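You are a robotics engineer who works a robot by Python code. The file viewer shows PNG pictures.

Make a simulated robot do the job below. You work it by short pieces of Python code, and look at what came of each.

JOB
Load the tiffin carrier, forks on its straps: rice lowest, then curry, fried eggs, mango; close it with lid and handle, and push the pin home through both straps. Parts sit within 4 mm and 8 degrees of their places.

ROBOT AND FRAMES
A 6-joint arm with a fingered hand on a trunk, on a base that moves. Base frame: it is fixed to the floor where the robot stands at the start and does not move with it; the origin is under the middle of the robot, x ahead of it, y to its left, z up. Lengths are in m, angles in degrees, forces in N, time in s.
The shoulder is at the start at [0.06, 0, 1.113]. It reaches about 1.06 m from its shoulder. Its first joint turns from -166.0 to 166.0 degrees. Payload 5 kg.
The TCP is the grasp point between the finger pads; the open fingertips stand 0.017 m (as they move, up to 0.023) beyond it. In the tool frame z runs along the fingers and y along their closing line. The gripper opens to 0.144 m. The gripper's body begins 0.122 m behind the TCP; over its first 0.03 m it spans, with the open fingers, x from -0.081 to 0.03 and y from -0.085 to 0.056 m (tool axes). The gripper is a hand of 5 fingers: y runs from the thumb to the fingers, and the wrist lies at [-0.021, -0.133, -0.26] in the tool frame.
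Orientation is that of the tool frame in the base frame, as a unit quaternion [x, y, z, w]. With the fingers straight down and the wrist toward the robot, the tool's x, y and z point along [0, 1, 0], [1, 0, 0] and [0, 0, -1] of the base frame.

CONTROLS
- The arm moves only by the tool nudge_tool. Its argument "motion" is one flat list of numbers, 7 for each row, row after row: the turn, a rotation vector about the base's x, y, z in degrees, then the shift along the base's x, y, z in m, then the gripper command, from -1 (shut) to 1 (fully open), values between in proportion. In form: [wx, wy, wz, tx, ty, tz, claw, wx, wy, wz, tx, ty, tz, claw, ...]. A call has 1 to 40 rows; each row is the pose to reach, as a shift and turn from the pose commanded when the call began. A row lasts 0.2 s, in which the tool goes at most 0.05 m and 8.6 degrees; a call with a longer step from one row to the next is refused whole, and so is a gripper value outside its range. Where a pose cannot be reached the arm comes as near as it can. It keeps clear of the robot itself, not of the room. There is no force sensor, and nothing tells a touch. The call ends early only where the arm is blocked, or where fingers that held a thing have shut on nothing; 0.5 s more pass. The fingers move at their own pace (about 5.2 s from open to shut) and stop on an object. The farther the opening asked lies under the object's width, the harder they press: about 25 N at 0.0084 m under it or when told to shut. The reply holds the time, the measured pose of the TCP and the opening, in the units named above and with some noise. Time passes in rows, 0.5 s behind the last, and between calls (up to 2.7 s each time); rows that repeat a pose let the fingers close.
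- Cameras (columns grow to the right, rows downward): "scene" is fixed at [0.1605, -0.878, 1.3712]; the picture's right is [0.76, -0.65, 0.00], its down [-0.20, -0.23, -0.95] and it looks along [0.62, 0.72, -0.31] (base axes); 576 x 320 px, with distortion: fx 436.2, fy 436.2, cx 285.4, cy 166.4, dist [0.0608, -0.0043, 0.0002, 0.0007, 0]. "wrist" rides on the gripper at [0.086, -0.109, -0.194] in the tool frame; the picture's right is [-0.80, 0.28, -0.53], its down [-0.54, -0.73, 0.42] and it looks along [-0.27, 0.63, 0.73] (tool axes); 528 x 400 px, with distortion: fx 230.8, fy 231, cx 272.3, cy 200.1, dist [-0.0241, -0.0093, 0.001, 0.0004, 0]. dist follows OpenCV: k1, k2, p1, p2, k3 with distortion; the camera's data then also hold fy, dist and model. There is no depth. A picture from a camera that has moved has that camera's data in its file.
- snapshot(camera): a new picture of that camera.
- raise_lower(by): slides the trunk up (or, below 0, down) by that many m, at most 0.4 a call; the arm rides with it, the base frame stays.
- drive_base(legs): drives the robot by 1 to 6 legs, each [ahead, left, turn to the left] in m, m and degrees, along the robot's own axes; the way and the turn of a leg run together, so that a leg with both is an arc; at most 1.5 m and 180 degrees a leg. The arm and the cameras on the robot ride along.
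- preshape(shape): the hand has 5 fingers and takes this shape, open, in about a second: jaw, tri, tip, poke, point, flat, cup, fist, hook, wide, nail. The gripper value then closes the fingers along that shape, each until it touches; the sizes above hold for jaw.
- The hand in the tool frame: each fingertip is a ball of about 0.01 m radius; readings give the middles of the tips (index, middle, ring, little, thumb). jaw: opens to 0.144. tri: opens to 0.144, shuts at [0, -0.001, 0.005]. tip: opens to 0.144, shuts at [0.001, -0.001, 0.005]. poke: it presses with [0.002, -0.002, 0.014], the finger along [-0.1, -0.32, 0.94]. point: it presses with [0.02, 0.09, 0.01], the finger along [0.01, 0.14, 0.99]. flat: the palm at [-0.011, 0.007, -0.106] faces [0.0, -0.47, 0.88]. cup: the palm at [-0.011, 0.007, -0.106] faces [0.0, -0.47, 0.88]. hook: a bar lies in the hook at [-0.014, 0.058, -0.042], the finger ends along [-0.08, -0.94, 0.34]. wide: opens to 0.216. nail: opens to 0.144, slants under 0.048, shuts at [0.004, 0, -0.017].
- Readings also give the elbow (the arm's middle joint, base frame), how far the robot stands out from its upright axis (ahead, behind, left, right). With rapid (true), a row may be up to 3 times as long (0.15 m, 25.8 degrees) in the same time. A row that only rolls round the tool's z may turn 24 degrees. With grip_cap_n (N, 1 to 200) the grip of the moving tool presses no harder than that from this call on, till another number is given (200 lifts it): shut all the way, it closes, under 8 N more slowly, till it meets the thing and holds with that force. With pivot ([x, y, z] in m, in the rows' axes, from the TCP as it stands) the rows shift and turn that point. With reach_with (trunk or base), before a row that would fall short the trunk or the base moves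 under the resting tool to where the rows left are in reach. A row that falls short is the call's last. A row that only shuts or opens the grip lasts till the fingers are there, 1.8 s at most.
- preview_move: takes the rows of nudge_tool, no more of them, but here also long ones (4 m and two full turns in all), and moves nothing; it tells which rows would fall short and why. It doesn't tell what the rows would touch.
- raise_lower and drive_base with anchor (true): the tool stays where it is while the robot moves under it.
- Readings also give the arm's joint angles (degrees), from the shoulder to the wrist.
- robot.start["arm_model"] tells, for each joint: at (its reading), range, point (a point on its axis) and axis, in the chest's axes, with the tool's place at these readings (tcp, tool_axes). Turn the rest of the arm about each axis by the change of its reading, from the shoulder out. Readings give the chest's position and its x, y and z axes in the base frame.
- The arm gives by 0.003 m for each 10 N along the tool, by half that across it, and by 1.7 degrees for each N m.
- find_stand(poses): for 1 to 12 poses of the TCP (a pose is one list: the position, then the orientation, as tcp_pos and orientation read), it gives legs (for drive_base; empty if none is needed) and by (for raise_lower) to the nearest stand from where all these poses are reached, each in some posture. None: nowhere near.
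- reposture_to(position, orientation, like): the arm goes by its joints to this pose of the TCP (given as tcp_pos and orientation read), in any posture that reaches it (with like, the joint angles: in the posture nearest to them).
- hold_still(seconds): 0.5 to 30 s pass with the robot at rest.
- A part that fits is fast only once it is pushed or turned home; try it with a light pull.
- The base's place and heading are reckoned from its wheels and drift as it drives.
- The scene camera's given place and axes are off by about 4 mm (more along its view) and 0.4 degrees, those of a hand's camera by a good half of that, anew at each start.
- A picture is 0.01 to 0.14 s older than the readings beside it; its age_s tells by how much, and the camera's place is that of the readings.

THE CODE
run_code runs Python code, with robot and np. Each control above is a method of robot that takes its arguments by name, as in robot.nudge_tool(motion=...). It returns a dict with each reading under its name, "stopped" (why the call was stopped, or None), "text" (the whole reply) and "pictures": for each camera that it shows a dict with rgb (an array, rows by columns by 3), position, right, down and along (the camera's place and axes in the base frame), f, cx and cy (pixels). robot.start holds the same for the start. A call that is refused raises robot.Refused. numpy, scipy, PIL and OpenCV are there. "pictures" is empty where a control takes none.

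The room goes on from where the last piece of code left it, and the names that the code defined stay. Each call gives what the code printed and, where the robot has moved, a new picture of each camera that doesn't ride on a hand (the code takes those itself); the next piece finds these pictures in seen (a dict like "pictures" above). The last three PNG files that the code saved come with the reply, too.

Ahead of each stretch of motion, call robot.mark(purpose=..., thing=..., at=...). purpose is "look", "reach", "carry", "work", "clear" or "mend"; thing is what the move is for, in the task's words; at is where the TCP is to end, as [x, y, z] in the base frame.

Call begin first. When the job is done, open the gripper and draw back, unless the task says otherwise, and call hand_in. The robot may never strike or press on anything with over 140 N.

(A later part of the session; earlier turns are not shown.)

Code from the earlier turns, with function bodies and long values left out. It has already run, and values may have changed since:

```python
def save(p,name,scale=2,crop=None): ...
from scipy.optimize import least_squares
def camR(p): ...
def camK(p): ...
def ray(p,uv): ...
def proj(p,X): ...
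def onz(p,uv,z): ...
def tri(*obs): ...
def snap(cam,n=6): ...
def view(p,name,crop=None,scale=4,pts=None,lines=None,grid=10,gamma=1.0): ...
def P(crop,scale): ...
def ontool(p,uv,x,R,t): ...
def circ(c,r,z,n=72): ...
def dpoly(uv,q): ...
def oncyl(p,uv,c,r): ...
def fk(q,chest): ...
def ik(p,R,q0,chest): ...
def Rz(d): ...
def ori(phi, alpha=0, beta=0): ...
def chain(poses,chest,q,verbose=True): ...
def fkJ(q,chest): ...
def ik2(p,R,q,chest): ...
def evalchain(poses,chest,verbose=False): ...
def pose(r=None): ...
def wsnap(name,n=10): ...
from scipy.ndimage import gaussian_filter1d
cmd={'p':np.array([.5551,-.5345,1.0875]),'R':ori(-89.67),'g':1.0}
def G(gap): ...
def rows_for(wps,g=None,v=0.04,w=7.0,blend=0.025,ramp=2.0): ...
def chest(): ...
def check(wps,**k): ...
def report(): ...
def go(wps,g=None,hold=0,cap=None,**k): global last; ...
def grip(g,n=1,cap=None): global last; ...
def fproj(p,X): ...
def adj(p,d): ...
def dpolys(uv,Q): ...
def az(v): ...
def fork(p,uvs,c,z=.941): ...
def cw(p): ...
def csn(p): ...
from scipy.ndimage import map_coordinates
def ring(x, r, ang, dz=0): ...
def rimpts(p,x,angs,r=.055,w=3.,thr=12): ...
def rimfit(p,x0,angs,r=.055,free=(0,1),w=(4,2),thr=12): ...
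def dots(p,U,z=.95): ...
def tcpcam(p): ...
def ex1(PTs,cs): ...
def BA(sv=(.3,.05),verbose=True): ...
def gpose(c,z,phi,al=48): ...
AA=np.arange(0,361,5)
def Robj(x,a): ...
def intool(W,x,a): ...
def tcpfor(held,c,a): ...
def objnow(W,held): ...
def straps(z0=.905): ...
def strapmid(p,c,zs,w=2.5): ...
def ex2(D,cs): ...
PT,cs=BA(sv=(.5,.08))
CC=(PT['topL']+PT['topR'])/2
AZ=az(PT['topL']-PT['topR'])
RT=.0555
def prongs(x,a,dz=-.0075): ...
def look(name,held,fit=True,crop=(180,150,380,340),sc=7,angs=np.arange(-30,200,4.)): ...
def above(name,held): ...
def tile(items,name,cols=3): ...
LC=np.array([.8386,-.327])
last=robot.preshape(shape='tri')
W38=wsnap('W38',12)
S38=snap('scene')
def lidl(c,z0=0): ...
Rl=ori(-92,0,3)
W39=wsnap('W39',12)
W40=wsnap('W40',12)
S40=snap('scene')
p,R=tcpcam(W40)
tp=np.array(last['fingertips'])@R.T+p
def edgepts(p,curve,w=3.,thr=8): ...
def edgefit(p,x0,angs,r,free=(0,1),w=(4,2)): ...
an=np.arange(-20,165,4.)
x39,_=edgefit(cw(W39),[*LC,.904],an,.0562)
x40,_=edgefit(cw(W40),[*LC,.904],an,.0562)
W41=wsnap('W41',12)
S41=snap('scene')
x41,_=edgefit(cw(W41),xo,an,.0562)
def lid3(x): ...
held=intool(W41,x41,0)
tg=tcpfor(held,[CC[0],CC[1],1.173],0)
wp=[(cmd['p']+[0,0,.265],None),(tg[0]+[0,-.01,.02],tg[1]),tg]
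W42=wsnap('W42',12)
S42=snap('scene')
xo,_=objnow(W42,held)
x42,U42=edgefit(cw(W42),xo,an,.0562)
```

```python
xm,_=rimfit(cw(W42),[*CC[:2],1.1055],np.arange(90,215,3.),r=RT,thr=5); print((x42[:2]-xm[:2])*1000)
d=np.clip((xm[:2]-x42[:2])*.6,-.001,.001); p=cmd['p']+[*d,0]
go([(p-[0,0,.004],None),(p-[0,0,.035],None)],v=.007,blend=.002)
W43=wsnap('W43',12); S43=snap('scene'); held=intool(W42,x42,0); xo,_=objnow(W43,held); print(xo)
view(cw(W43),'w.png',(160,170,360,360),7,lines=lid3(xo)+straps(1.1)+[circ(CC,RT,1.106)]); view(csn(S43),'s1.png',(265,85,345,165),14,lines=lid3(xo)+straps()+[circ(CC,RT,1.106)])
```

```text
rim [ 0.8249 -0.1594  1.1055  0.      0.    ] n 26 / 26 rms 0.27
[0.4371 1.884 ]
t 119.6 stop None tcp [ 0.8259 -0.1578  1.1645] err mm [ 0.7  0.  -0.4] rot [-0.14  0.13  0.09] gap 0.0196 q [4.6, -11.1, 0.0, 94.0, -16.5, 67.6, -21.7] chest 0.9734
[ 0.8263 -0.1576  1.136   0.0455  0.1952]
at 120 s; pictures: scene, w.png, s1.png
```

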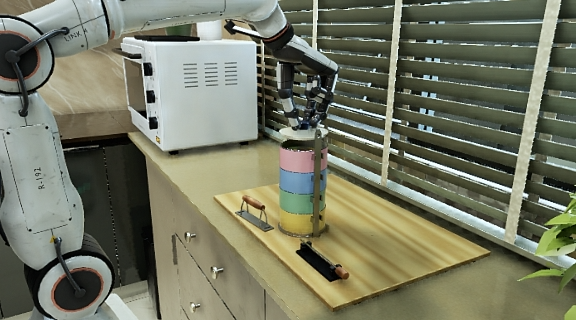

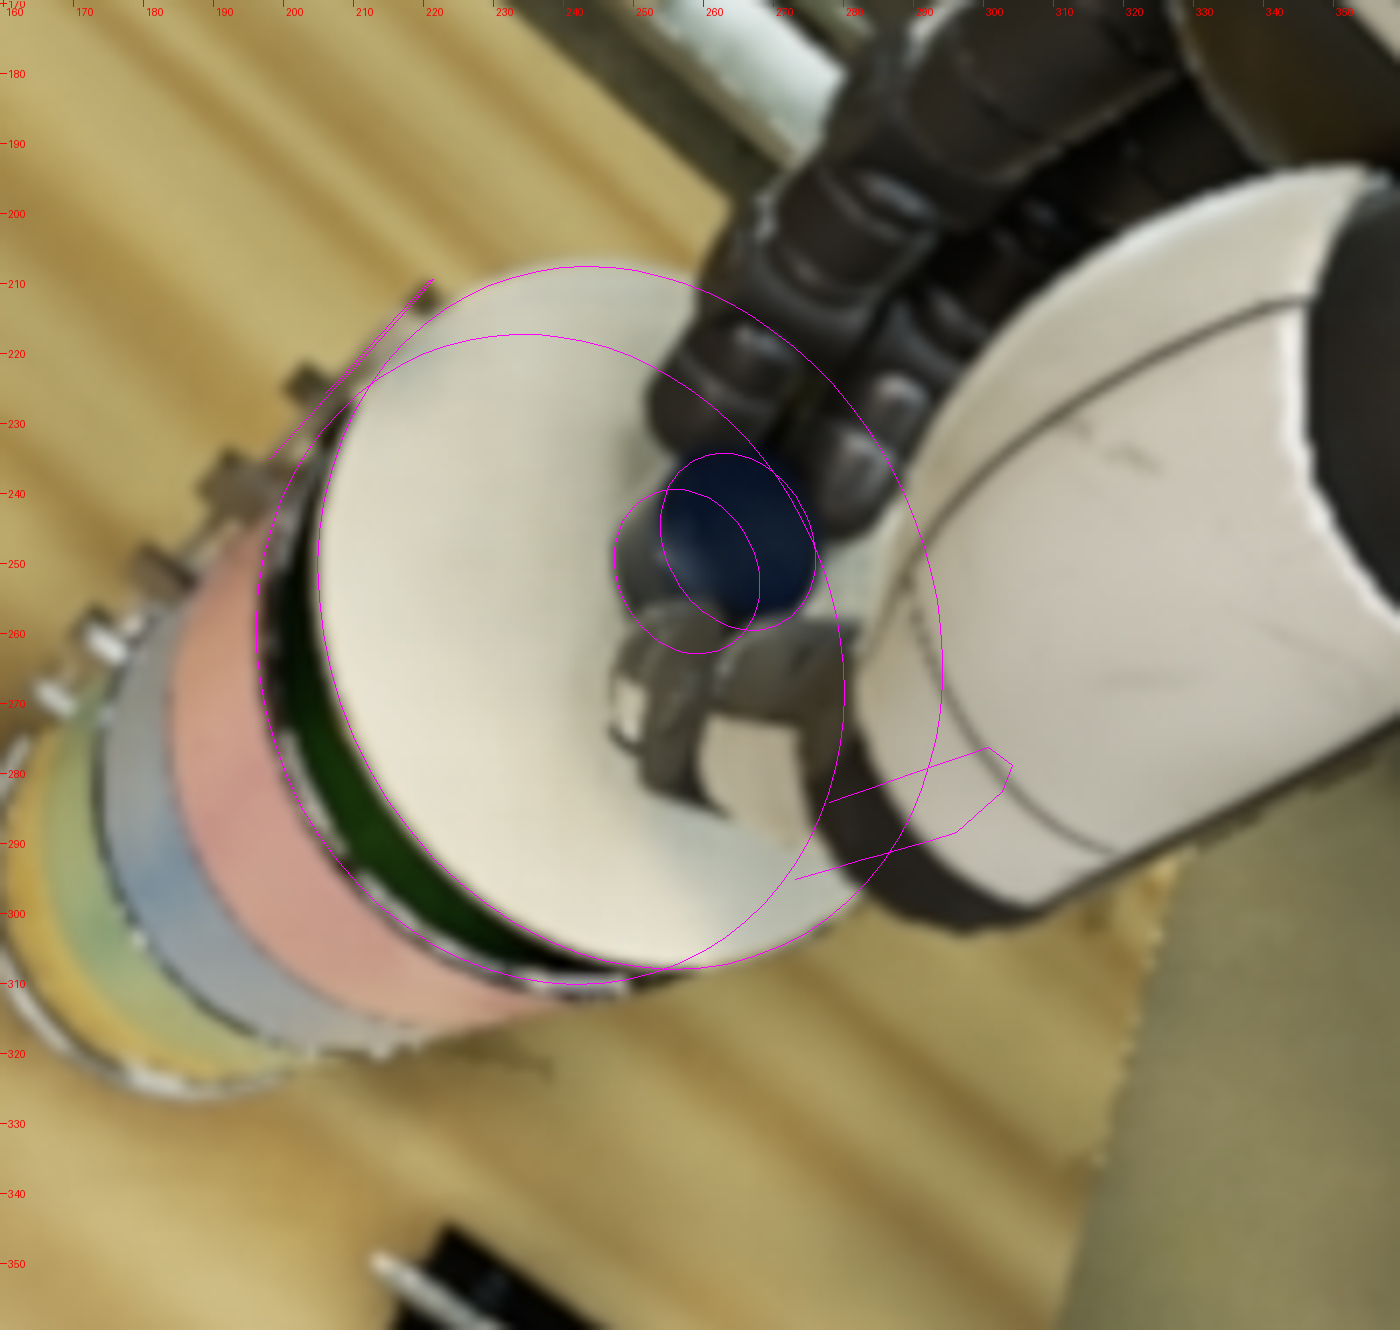

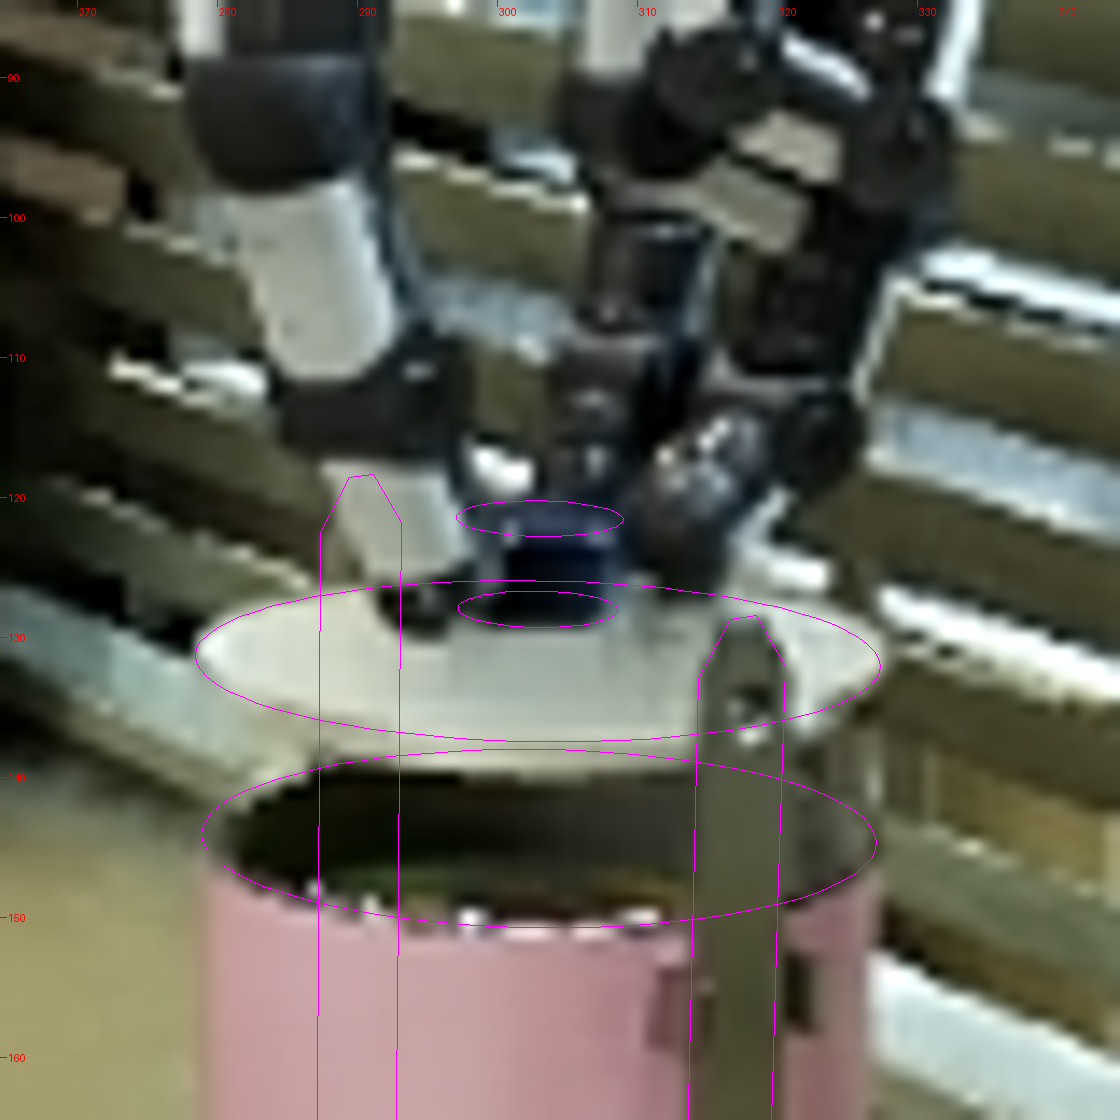

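```python
go([(cmd['p']+[-.0003,-.0006,-.035],None)],v=.007)
W44=wsnap('W44',12); S44=snap('scene'); xo,_=objnow(W44,held); print(xo)
view(cw(W44),'w.png',(160,170,360,360),7,lines=lid3(xo)); view(csn(S44),'s1.png',(265,100,345,180),14)
```

```text
t 121.3 stop None tcp [ 0.8249 -0.1578  1.1351] err mm [-0.   0.6  5.2] rot [ 0.01 -0.03  0.41] gap 0.0197 q [4.6, -12.2, 0.0, 99.1, -14.6, 62.5, -20.3] chest 0.975
[ 0.8257 -0.1591  1.1088 -0.0137 -0.0956]
at 121 s; pictures: scene, w.png, s1.png
```

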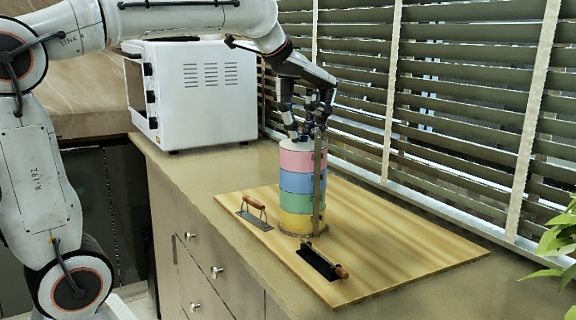

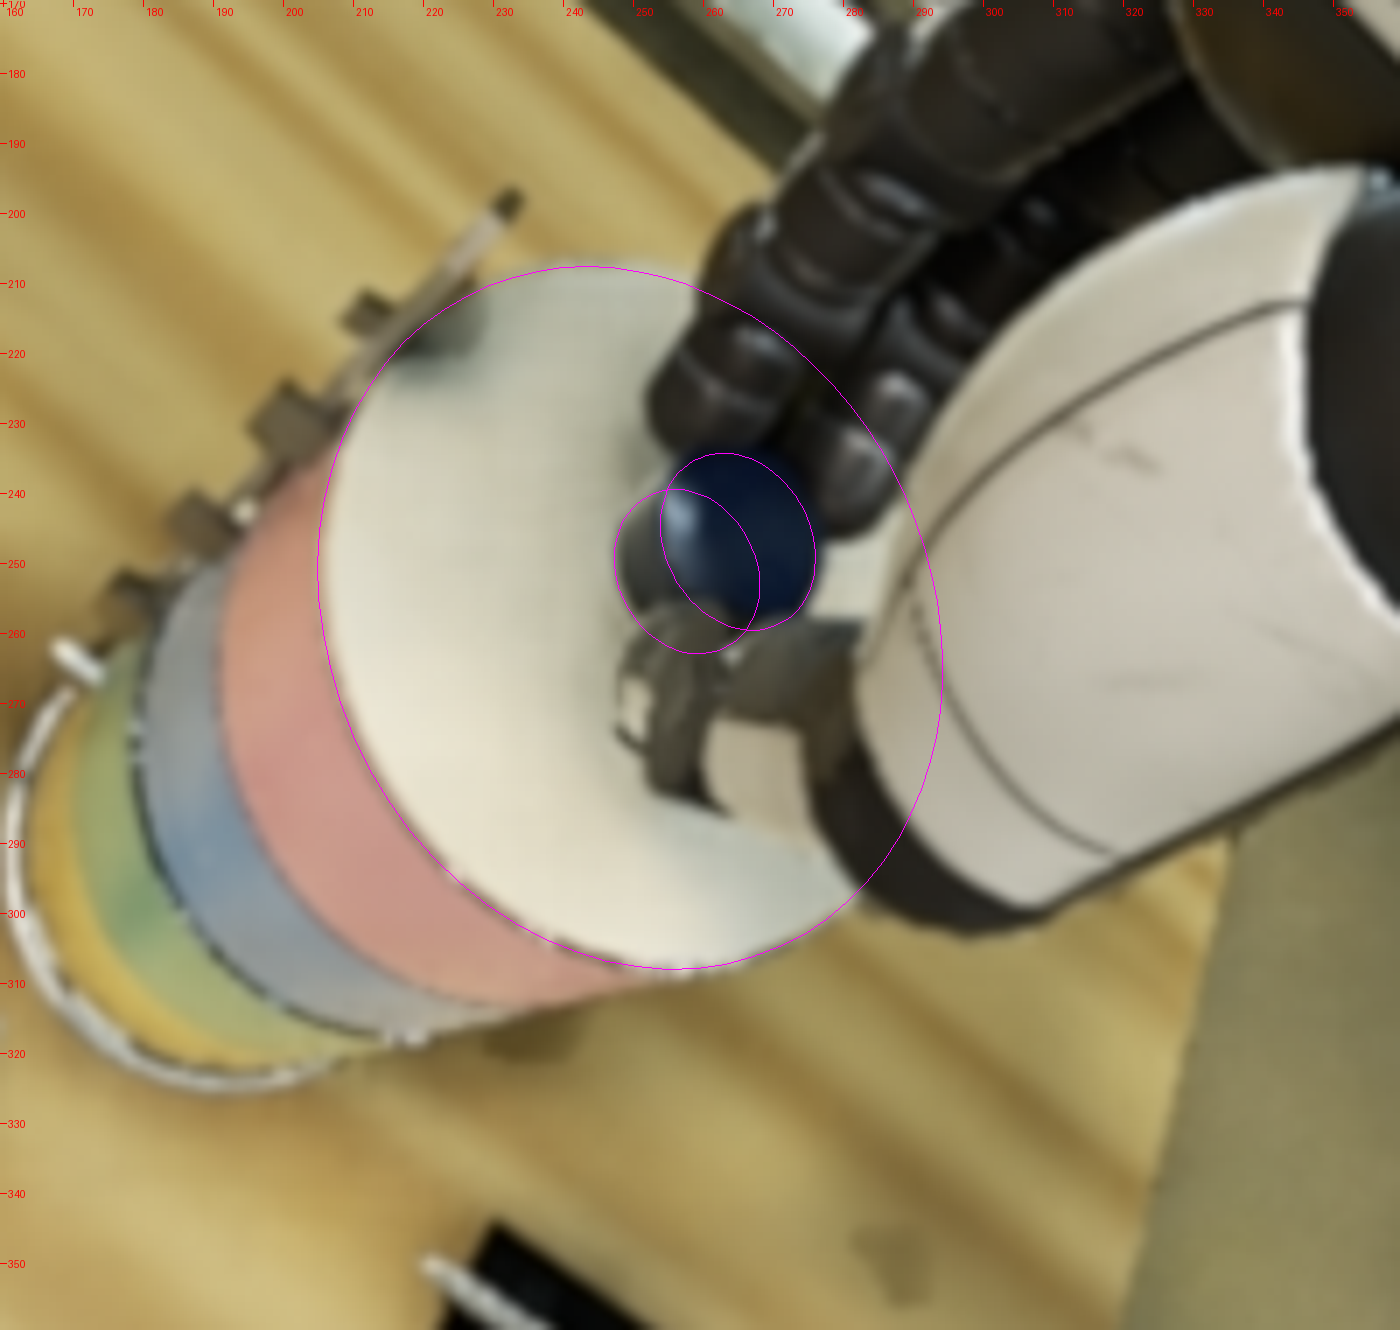

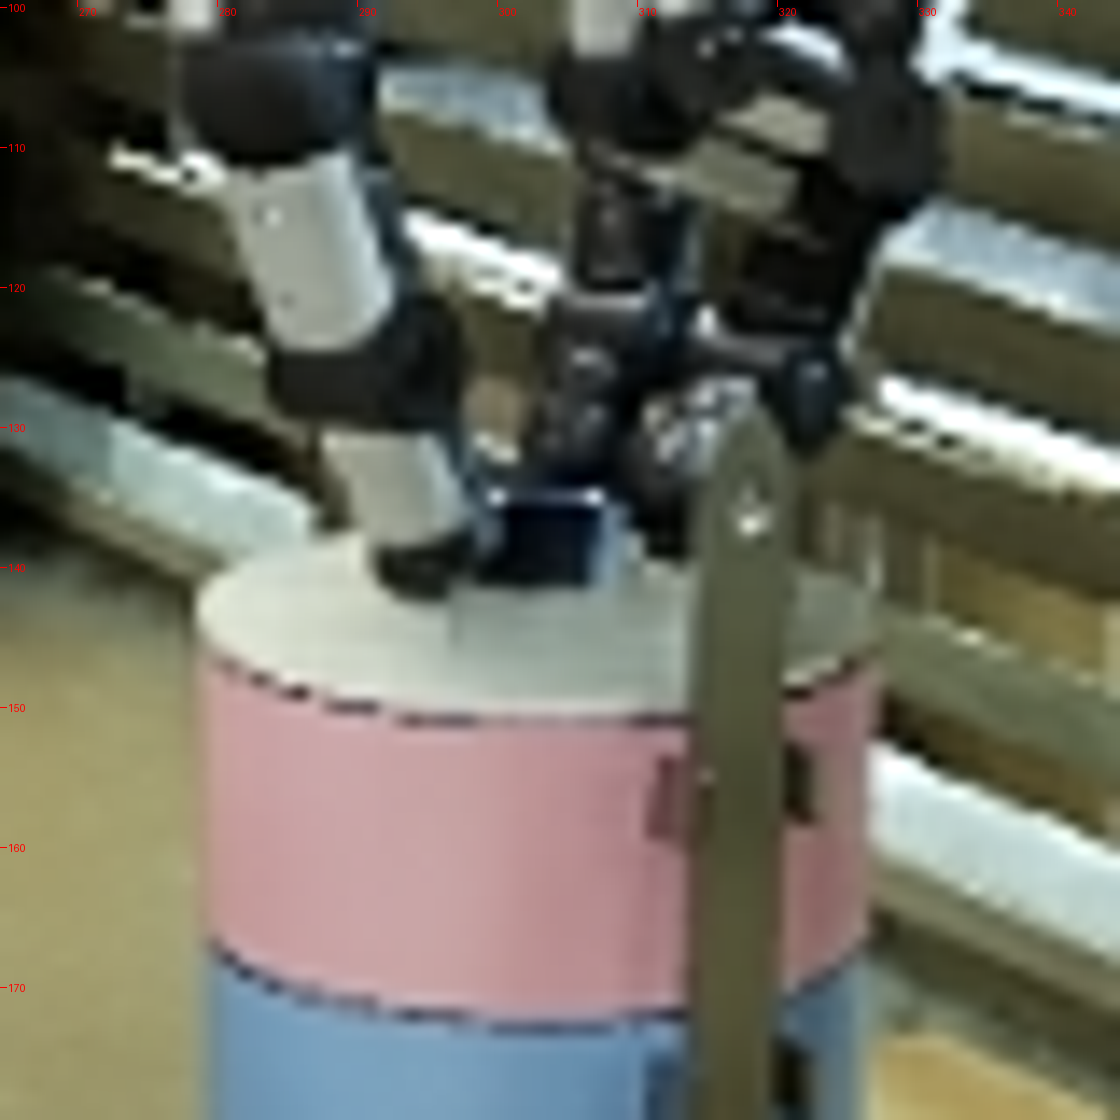

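```python
robot.mark(purpose='clear',thing='lid',at=[.80,-.14,1.2])
go([(cmd['p']+[0,0,.005],None)],g=G(.046),hold=3)
W45=wsnap('W45',12); S45=snap('scene'); print(last['fingertips'])
a=P((315,175),12); p,R=tcpcam(W38)
for k,u,x in [('little PIP',a(965,355),-.063),('little PIP outer',a(1025,350),-.072),('little MCP outer',a(1065,40),-.07),('mid DIP',a(835,470),-.012)]: print(k,ontool(csn(S38),u,x,R,p))
HC=(PT['slotL']+PT['slotR'])/2; HA=az(PT['slotL']-PT['slotR']); print(HC,HA,az(PT['h1']+PT['h4']-PT['h2']-PT['h3']))
HS=np.array([[.012,.033,.006,.011],[.012,.046,-.014,.011],[.012,.05,-.05,.012],[.012,.04,-.103,.016],[-.012,.033,.005,.011],[-.012,.05,-.012,.011],[-.013,.06,-.048,.012],[-.015,.045,-.1,.014],[-.04,.04,-.05,.012],[-.04,.04,-.103,.016],[-.063,.035,-.065,.012],[-.057,.003,-.068,.011],[-.068,.034,-.115,.016],[-.066,-.01,-.135,.016]])
def clear_stack(p,R):
    X=HS[:,:3]@R.T+p; obs=[(CC[:2],.056)]+[((CC+Rz(AZ)@[s*.064,t*.011,0])[:2],.005) for s in (1,-1) for t in (1,-1)]
    return min(np.min(np.hypot(np.linalg.norm(X[:,:2]-c,axis=1)-r,np.maximum(0,X[:,2]-1.155))*np.where((np.linalg.norm(X[:,:2]-c,axis=1)<r)&(X[:,2]<1.155),-1,1)-HS[:,3]) for c,r in obs)
def hpose(off,be,al=0):
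    R=ori(HA-180,al,be); return np.array([*HC[:2],.949])+Rz(HA)@[off,0,0]-R@[0,-.0008,.0045],R
for off,be,al in [(0,25,0),(0,32,0),(.012,20,0),(.012,25,0),(.02,15,0),(.02,20,0),(.015,15,-8)]:
    ph,Rh=hpose(off,be,al); print(off,be,al,round(clear_stack(ph,Rh),4),end=' ')
    check([(cmd['p']+[0,0,.07],None),(ph+[0,.02,.25],Rh),(ph+[-.005,.01,.06],Rh),(ph,Rh)],blend=.015)
```

```text
t 122.6 stop None tcp [ 0.8247 -0.1573  1.1347] err mm [-0.2  1.1 -0.2] rot [0.02 0.13 0.25] gap 0.0468 q [4.6, -12.2, 0.0, 99.0, -14.8, 62.8, -20.3] chest 0.9748
[[0.0128, 0.0325, 0.0055], [-0.0125, 0.0332, 0.006], [-0.0359, -0.0088, -0.0831], [-0.0515, -0.0108, -0.0922], [0.0001, -0.0401, 0.0041]]
little PIP [-0.063   0.0317 -0.0566]
little PIP outer [-0.072   0.0357 -0.0596]
little MCP outer [-0.07    0.0414 -0.1131]
mid DIP [-0.012   0.0658 -0.0077]
[ 0.7554 -0.0553  0.9014] 87.08992163864724 86.86774285713688
0 25 0 0.014 rows 14 err,dq [40.6685 16.8543] j5,lim,arm,cam [24.2594  0.      0.2152  0.2238] q [-21. -31. 147. -93.  24.  92.]
0 32 0 0.0227 rows 15 err,dq [117.8426  19.0531] j5,lim,arm,cam [29.6867  0.      0.215   0.2236] q [ -23.  -34.  147. -116.   30.  113.]
0.012 20 0 0.0142 rows 14 err,dq [ 0.235  13.8917] j5,lim,arm,cam [25.6692  1.5552  0.2154  0.224 ] q [-22. -28. 145. -75.  26.  75.]
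0.012 25 0 0.0199 rows 14 err,dq [31.0731 16.7372] j5,lim,arm,cam [26.9462  0.      0.2154  0.224 ] q [-23. -30. 147. -94.  27.  93.]
0.02 15 0 0.014 rows 15 err,dq [ 0.0671 10.3917] j5,lim,arm,cam [28.2408  6.0319  0.2148  0.2235] q [-21. -26. 141. -60.  28.  59.]
0.02 20 0 0.0191 rows 15 err,dq [ 0.1517 12.6798] j5,lim,arm,cam [27.1585  2.0238  0.2148  0.2235] q [-23. -28. 145. -77.  27.  76.]
0.015 15 -8 0.0192 rows 14 err,dq [ 0.1186 11.7995] j5,lim,arm,cam [39.9986  8.1107  0.2154  0.224 ] q [-27. -23. 139. -71.  40.  62.]
at 123 s; pictures: scene
```

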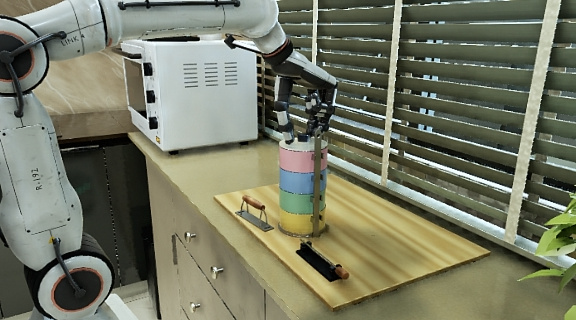

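```python
HA=87.0; ph,Rh=hpose(.017,18); print(clear_stack(ph,Rh))
robot.mark(purpose='reach',thing='handle',at=ph.tolist())
wp=[(cmd['p']+[-.003,0,.075],None),(ph+[-.005,.02,.25],Rh),(ph+[-.004,.008,.05],Rh)]
rows,path=check(wp,blend=.015); print([round(clear_stack(*q),3) for q in path])
go(wp,blend=.015)
W46=wsnap('W46',12); S46=snap('scene'); print(last['fingertips'])
def handle(c,R):
    L=[np.array([[1,1,0],[1,-1,0],[-1,-1,0],[-1,1,0],[1,1,0]])*[.069,.014,0]]
    L+=[np.array([[1,1,0],[1,-1,0],[-1,-1,0],[-1,1,0],[1,1,0]])*[.0022,.009,0]+[s*.059,0,0] for s in (1,-1)]
    t=np.radians(AA); L+=[np.c_[0*t+s*.0415,.007*np.cos(t),.0478+.007*np.sin(t)] for s in (1,-1)]
    return [l@R.T+c for l in L]
p,R=tcpcam(W46); tp=np.array(last['fingertips'])@R.T+p
view(cw(W46),'w.png',(170,170,350,350),7,lines=handle(HC,Rz(HA)),pts=tp); view(csn(S46),'s1.png',(215,110,335,245),9,lines=handle(HC,Rz(HA)),pts=tp)
```

```text
0.015153176220605916
rows 13 err,dq [ 0.1579 12.5929] j5,lim,arm,cam [34.1754  8.6727  0.2155  0.2242] q [-24. -30. 138. -58.  34.  53.]
[np.float64(-0.034), np.float64(0.018), np.float64(0.042), np.float64(0.041), np.float64(0.042), np.float64(0.054), np.float64(0.07), np.float64(0.059), np.float64(0.045), np.float64(0.027), np.float64(0.025), np.float64(0.024), np.float64(0.024)]
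t 126.4 stop None tcp [ 0.7525 -0.0298  1.0039] err mm [0.8 0.5 0.4] rot [0.12 0.25 0.23] gap 0.0465 q [-23.8, -30.2, 0.0, 137.9, -57.4, 34.4, 52.3] chest 0.9748
[[0.0127, 0.033, 0.0056], [-0.0125, 0.0332, 0.006], [-0.0361, -0.0094, -0.078], [-0.0518, -0.0118, -0.0879], [-0.0002, -0.0349, 0.0039]]
at 126 s; pictures: scene, w.png, s1.png
```

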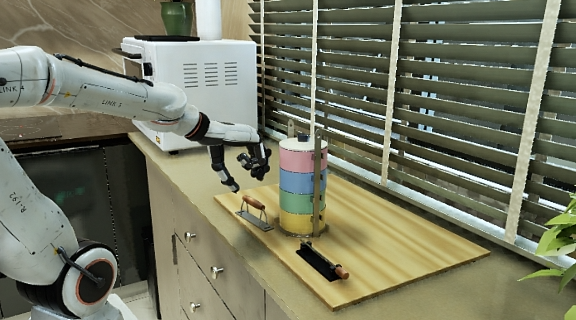

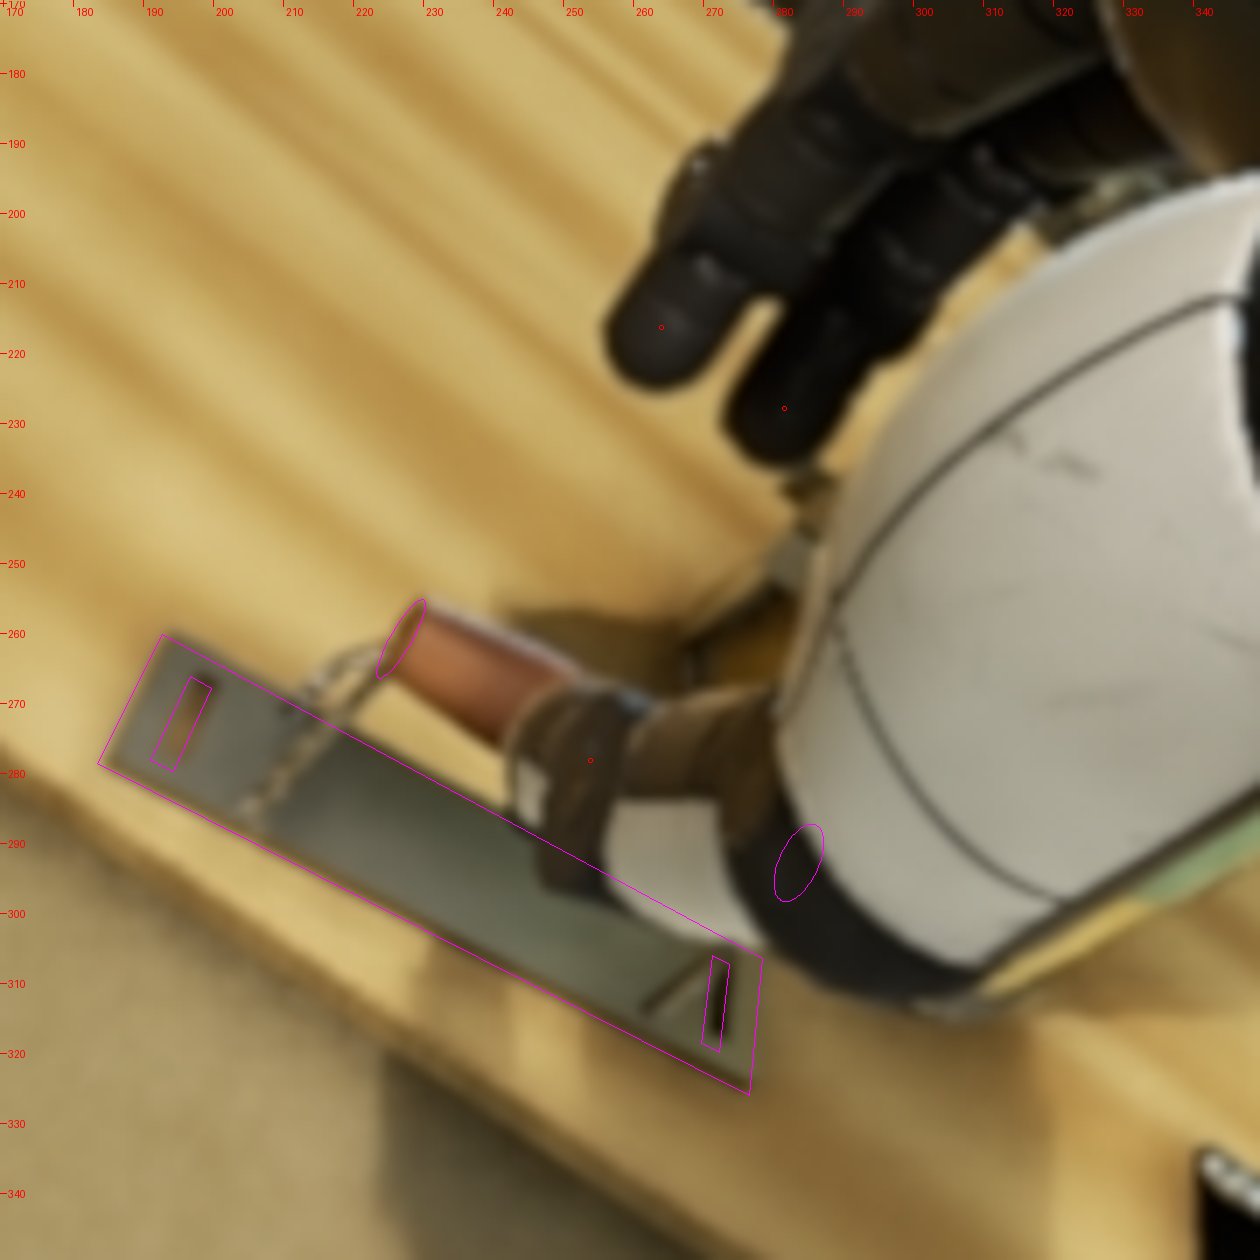

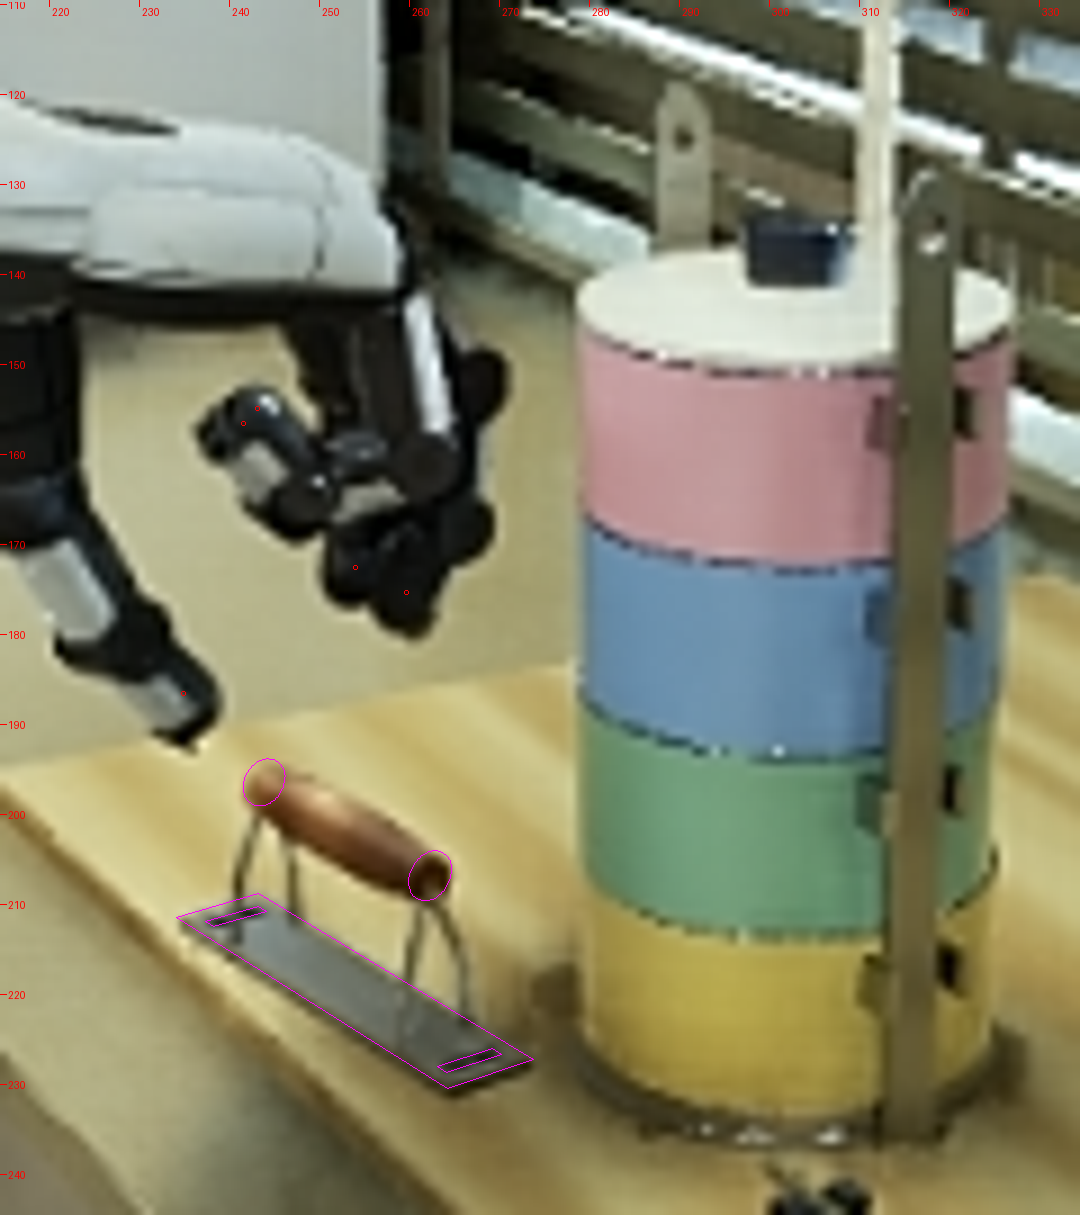

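```python
ph=ph+[.0005,0,0]
go([(ph+[-.004,.001,.018],Rh),(ph,Rh)],g=G(.038),v=.012,blend=.006)
W47=wsnap('W47',12); print(tcpcam(W47)[0]-ph)
grip(G(.007),1,cap=20)
W48=wsnap('W48',12); S48=snap('scene')
p,R=tcpcam(W48); tp=np.array(last['fingertips'])@R.T+p
view(cw(W47),'w1.png',(180,190,330,330),7,lines=handle(HC,Rz(HA)));view(cw(W48),'w.png',(180,190,330,330),7,lines=handle(HC,Rz(HA)),pts=tp); view(csn(S48),'s1.png',(215,150,305,245),11,lines=handle(HC,Rz(HA)),pts=tp)
```

```text
t 128.0 stop None tcp [ 0.7567 -0.0377  0.9541] err mm [0.5 0.6 0.6] rot [0.12 0.25 0.23] gap 0.038 q [-21.8, -26.9, 0.0, 143.0, -67.7, 26.9, 67.2] chest 0.9748
[ 0.001  -0.0001  0.0005]
t 129.3 stop None tcp [ 0.7566 -0.0377  0.9542] err mm [0.4 0.6 0.7] rot [0.13 0.26 0.15] gap 0.0174 q [-21.8, -26.9, 0.0, 143.0, -67.8, 27.0, 67.2] chest 0.9748
[[0.0123, 0.0167, 0.006], [-0.0125, 0.0166, 0.005], [-0.0349, -0.0098, -0.0877], [-0.0513, -0.0094, -0.0948], [-0.0006, -0.0167, 0.0029]]
at 129 s; pictures: scene, w1.png, w.png, s1.png
```

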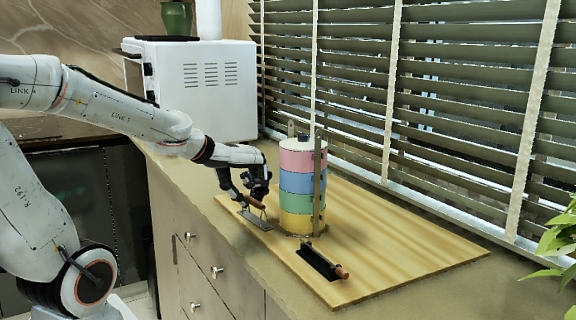

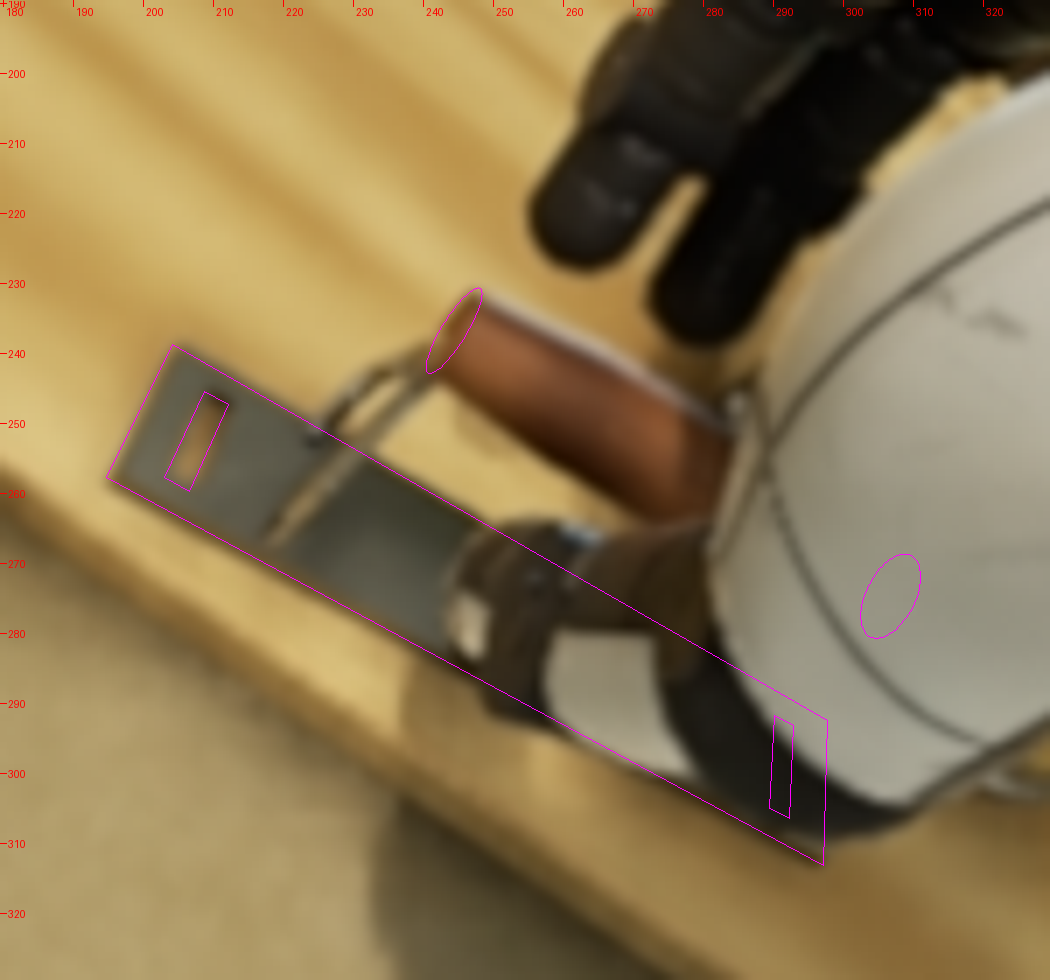

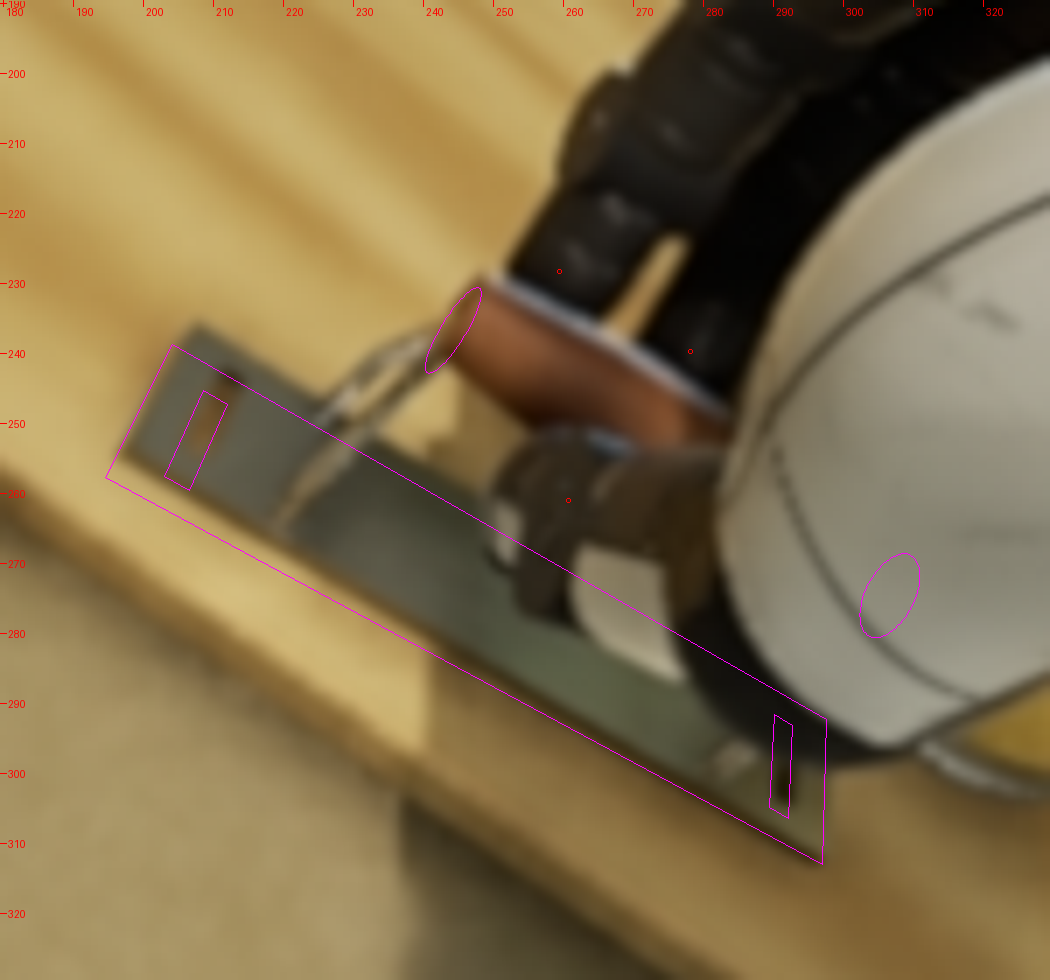

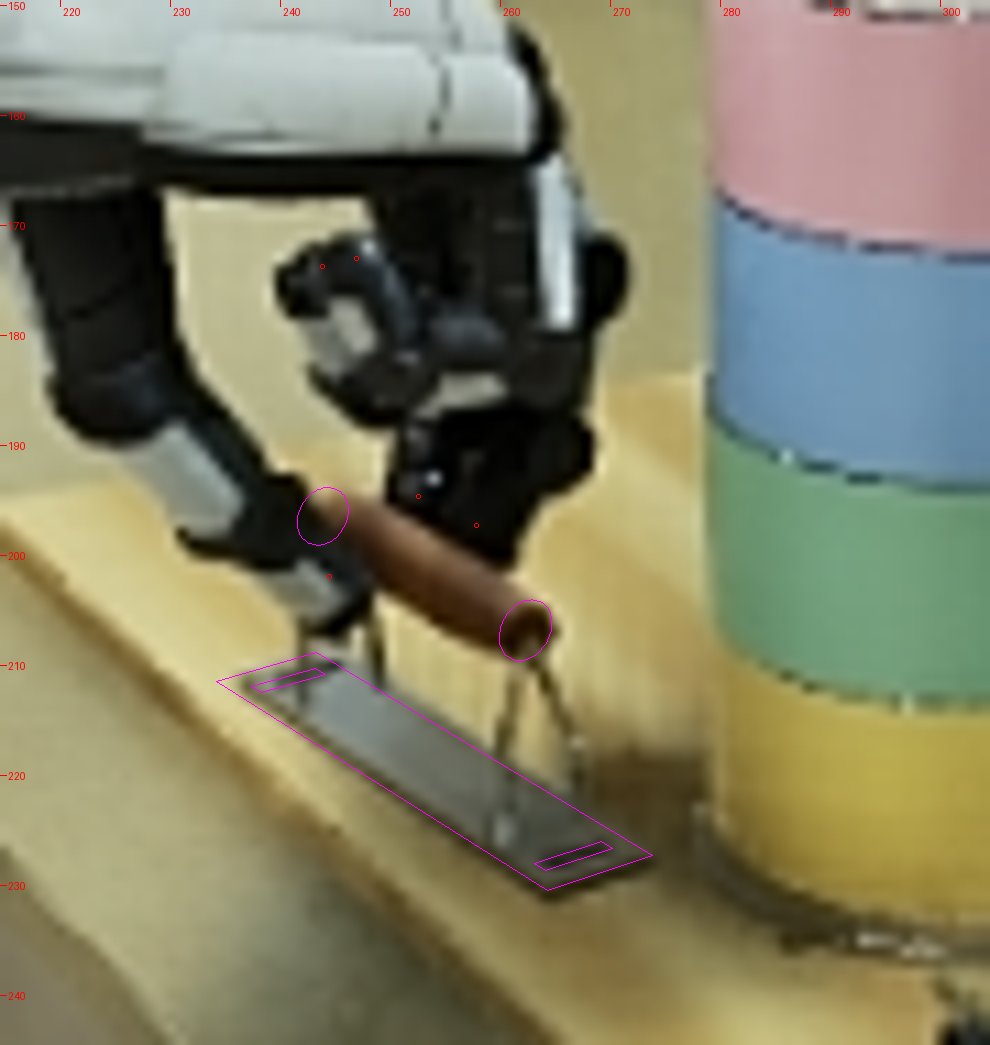

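```python
held=intool(W48,[HC[0]+.003,HC[1],HC[2],0,0],HA-1.8)
tg=tcpfor(held,[CC[0],CC[1],1.169],AZ)
robot.mark(purpose='carry',thing='handle',at=tcpfor(held,[CC[0],CC[1],1.134],AZ)[0].tolist())
wp=[(cmd['p']+[-.006,.008,.06],None),(cmd['p']+[-.006,.008,.305],None),(tg[0]+[-.004,.006,.025],tg[1]),tg]
rows,path=check(wp,blend=.016); print([(q[0]+q[1]@held[0]).round(3).tolist() for q in path])
go(wp,blend=.016,ramp=3)
W49=wsnap('W49',16); S49=snap('scene'); xo,ao=objnow(W49,held); print(xo,ao)
view(cw(W49),'w.png',(175,205,315,335),10,lines=handle(xo[:3],Robj(xo,ao))+straps(1.1)); view(csn(S49),'s1.png',(270,85,340,155),16,lines=handle(xo[:3],Robj(xo,ao))+straps(),gamma=.7)
```

```text
rows 14 err,dq [0.2272 9.4255] j5,lim,arm,cam [28.0361  4.4094  0.242   0.2798] q [ -3. -20. 100. -28.  54.   3.]
[[0.757, -0.054, 0.91], [0.754, -0.05, 0.939], [0.752, -0.047, 0.977], [0.752, -0.047, 1.015], [0.752, -0.047, 1.053], [0.752, -0.047, 1.092], [0.752, -0.047, 1.13], [0.752, -0.047, 1.168], [0.756, -0.053, 1.199], [0.774, -0.079, 1.202], [0.795, -0.11, 1.199], [0.816, -0.14, 1.193], [0.825, -0.155, 1.177], [0.827, -0.158, 1.169]]
t 132.8 stop None tcp [ 0.8284 -0.1426  1.2233] err mm [ 0.7 -1.8  1.5] rot [0.17 0.32 0.26] gap 0.0171 q [-2.6, -19.8, 0.0, 99.7, -27.7, 54.8, 1.8] chest 0.9748
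[ 0.8283 -0.158   1.1689  0.2571  0.1587] 79.05070250155143
at 133 s; pictures: scene, w.png, s1.png
```

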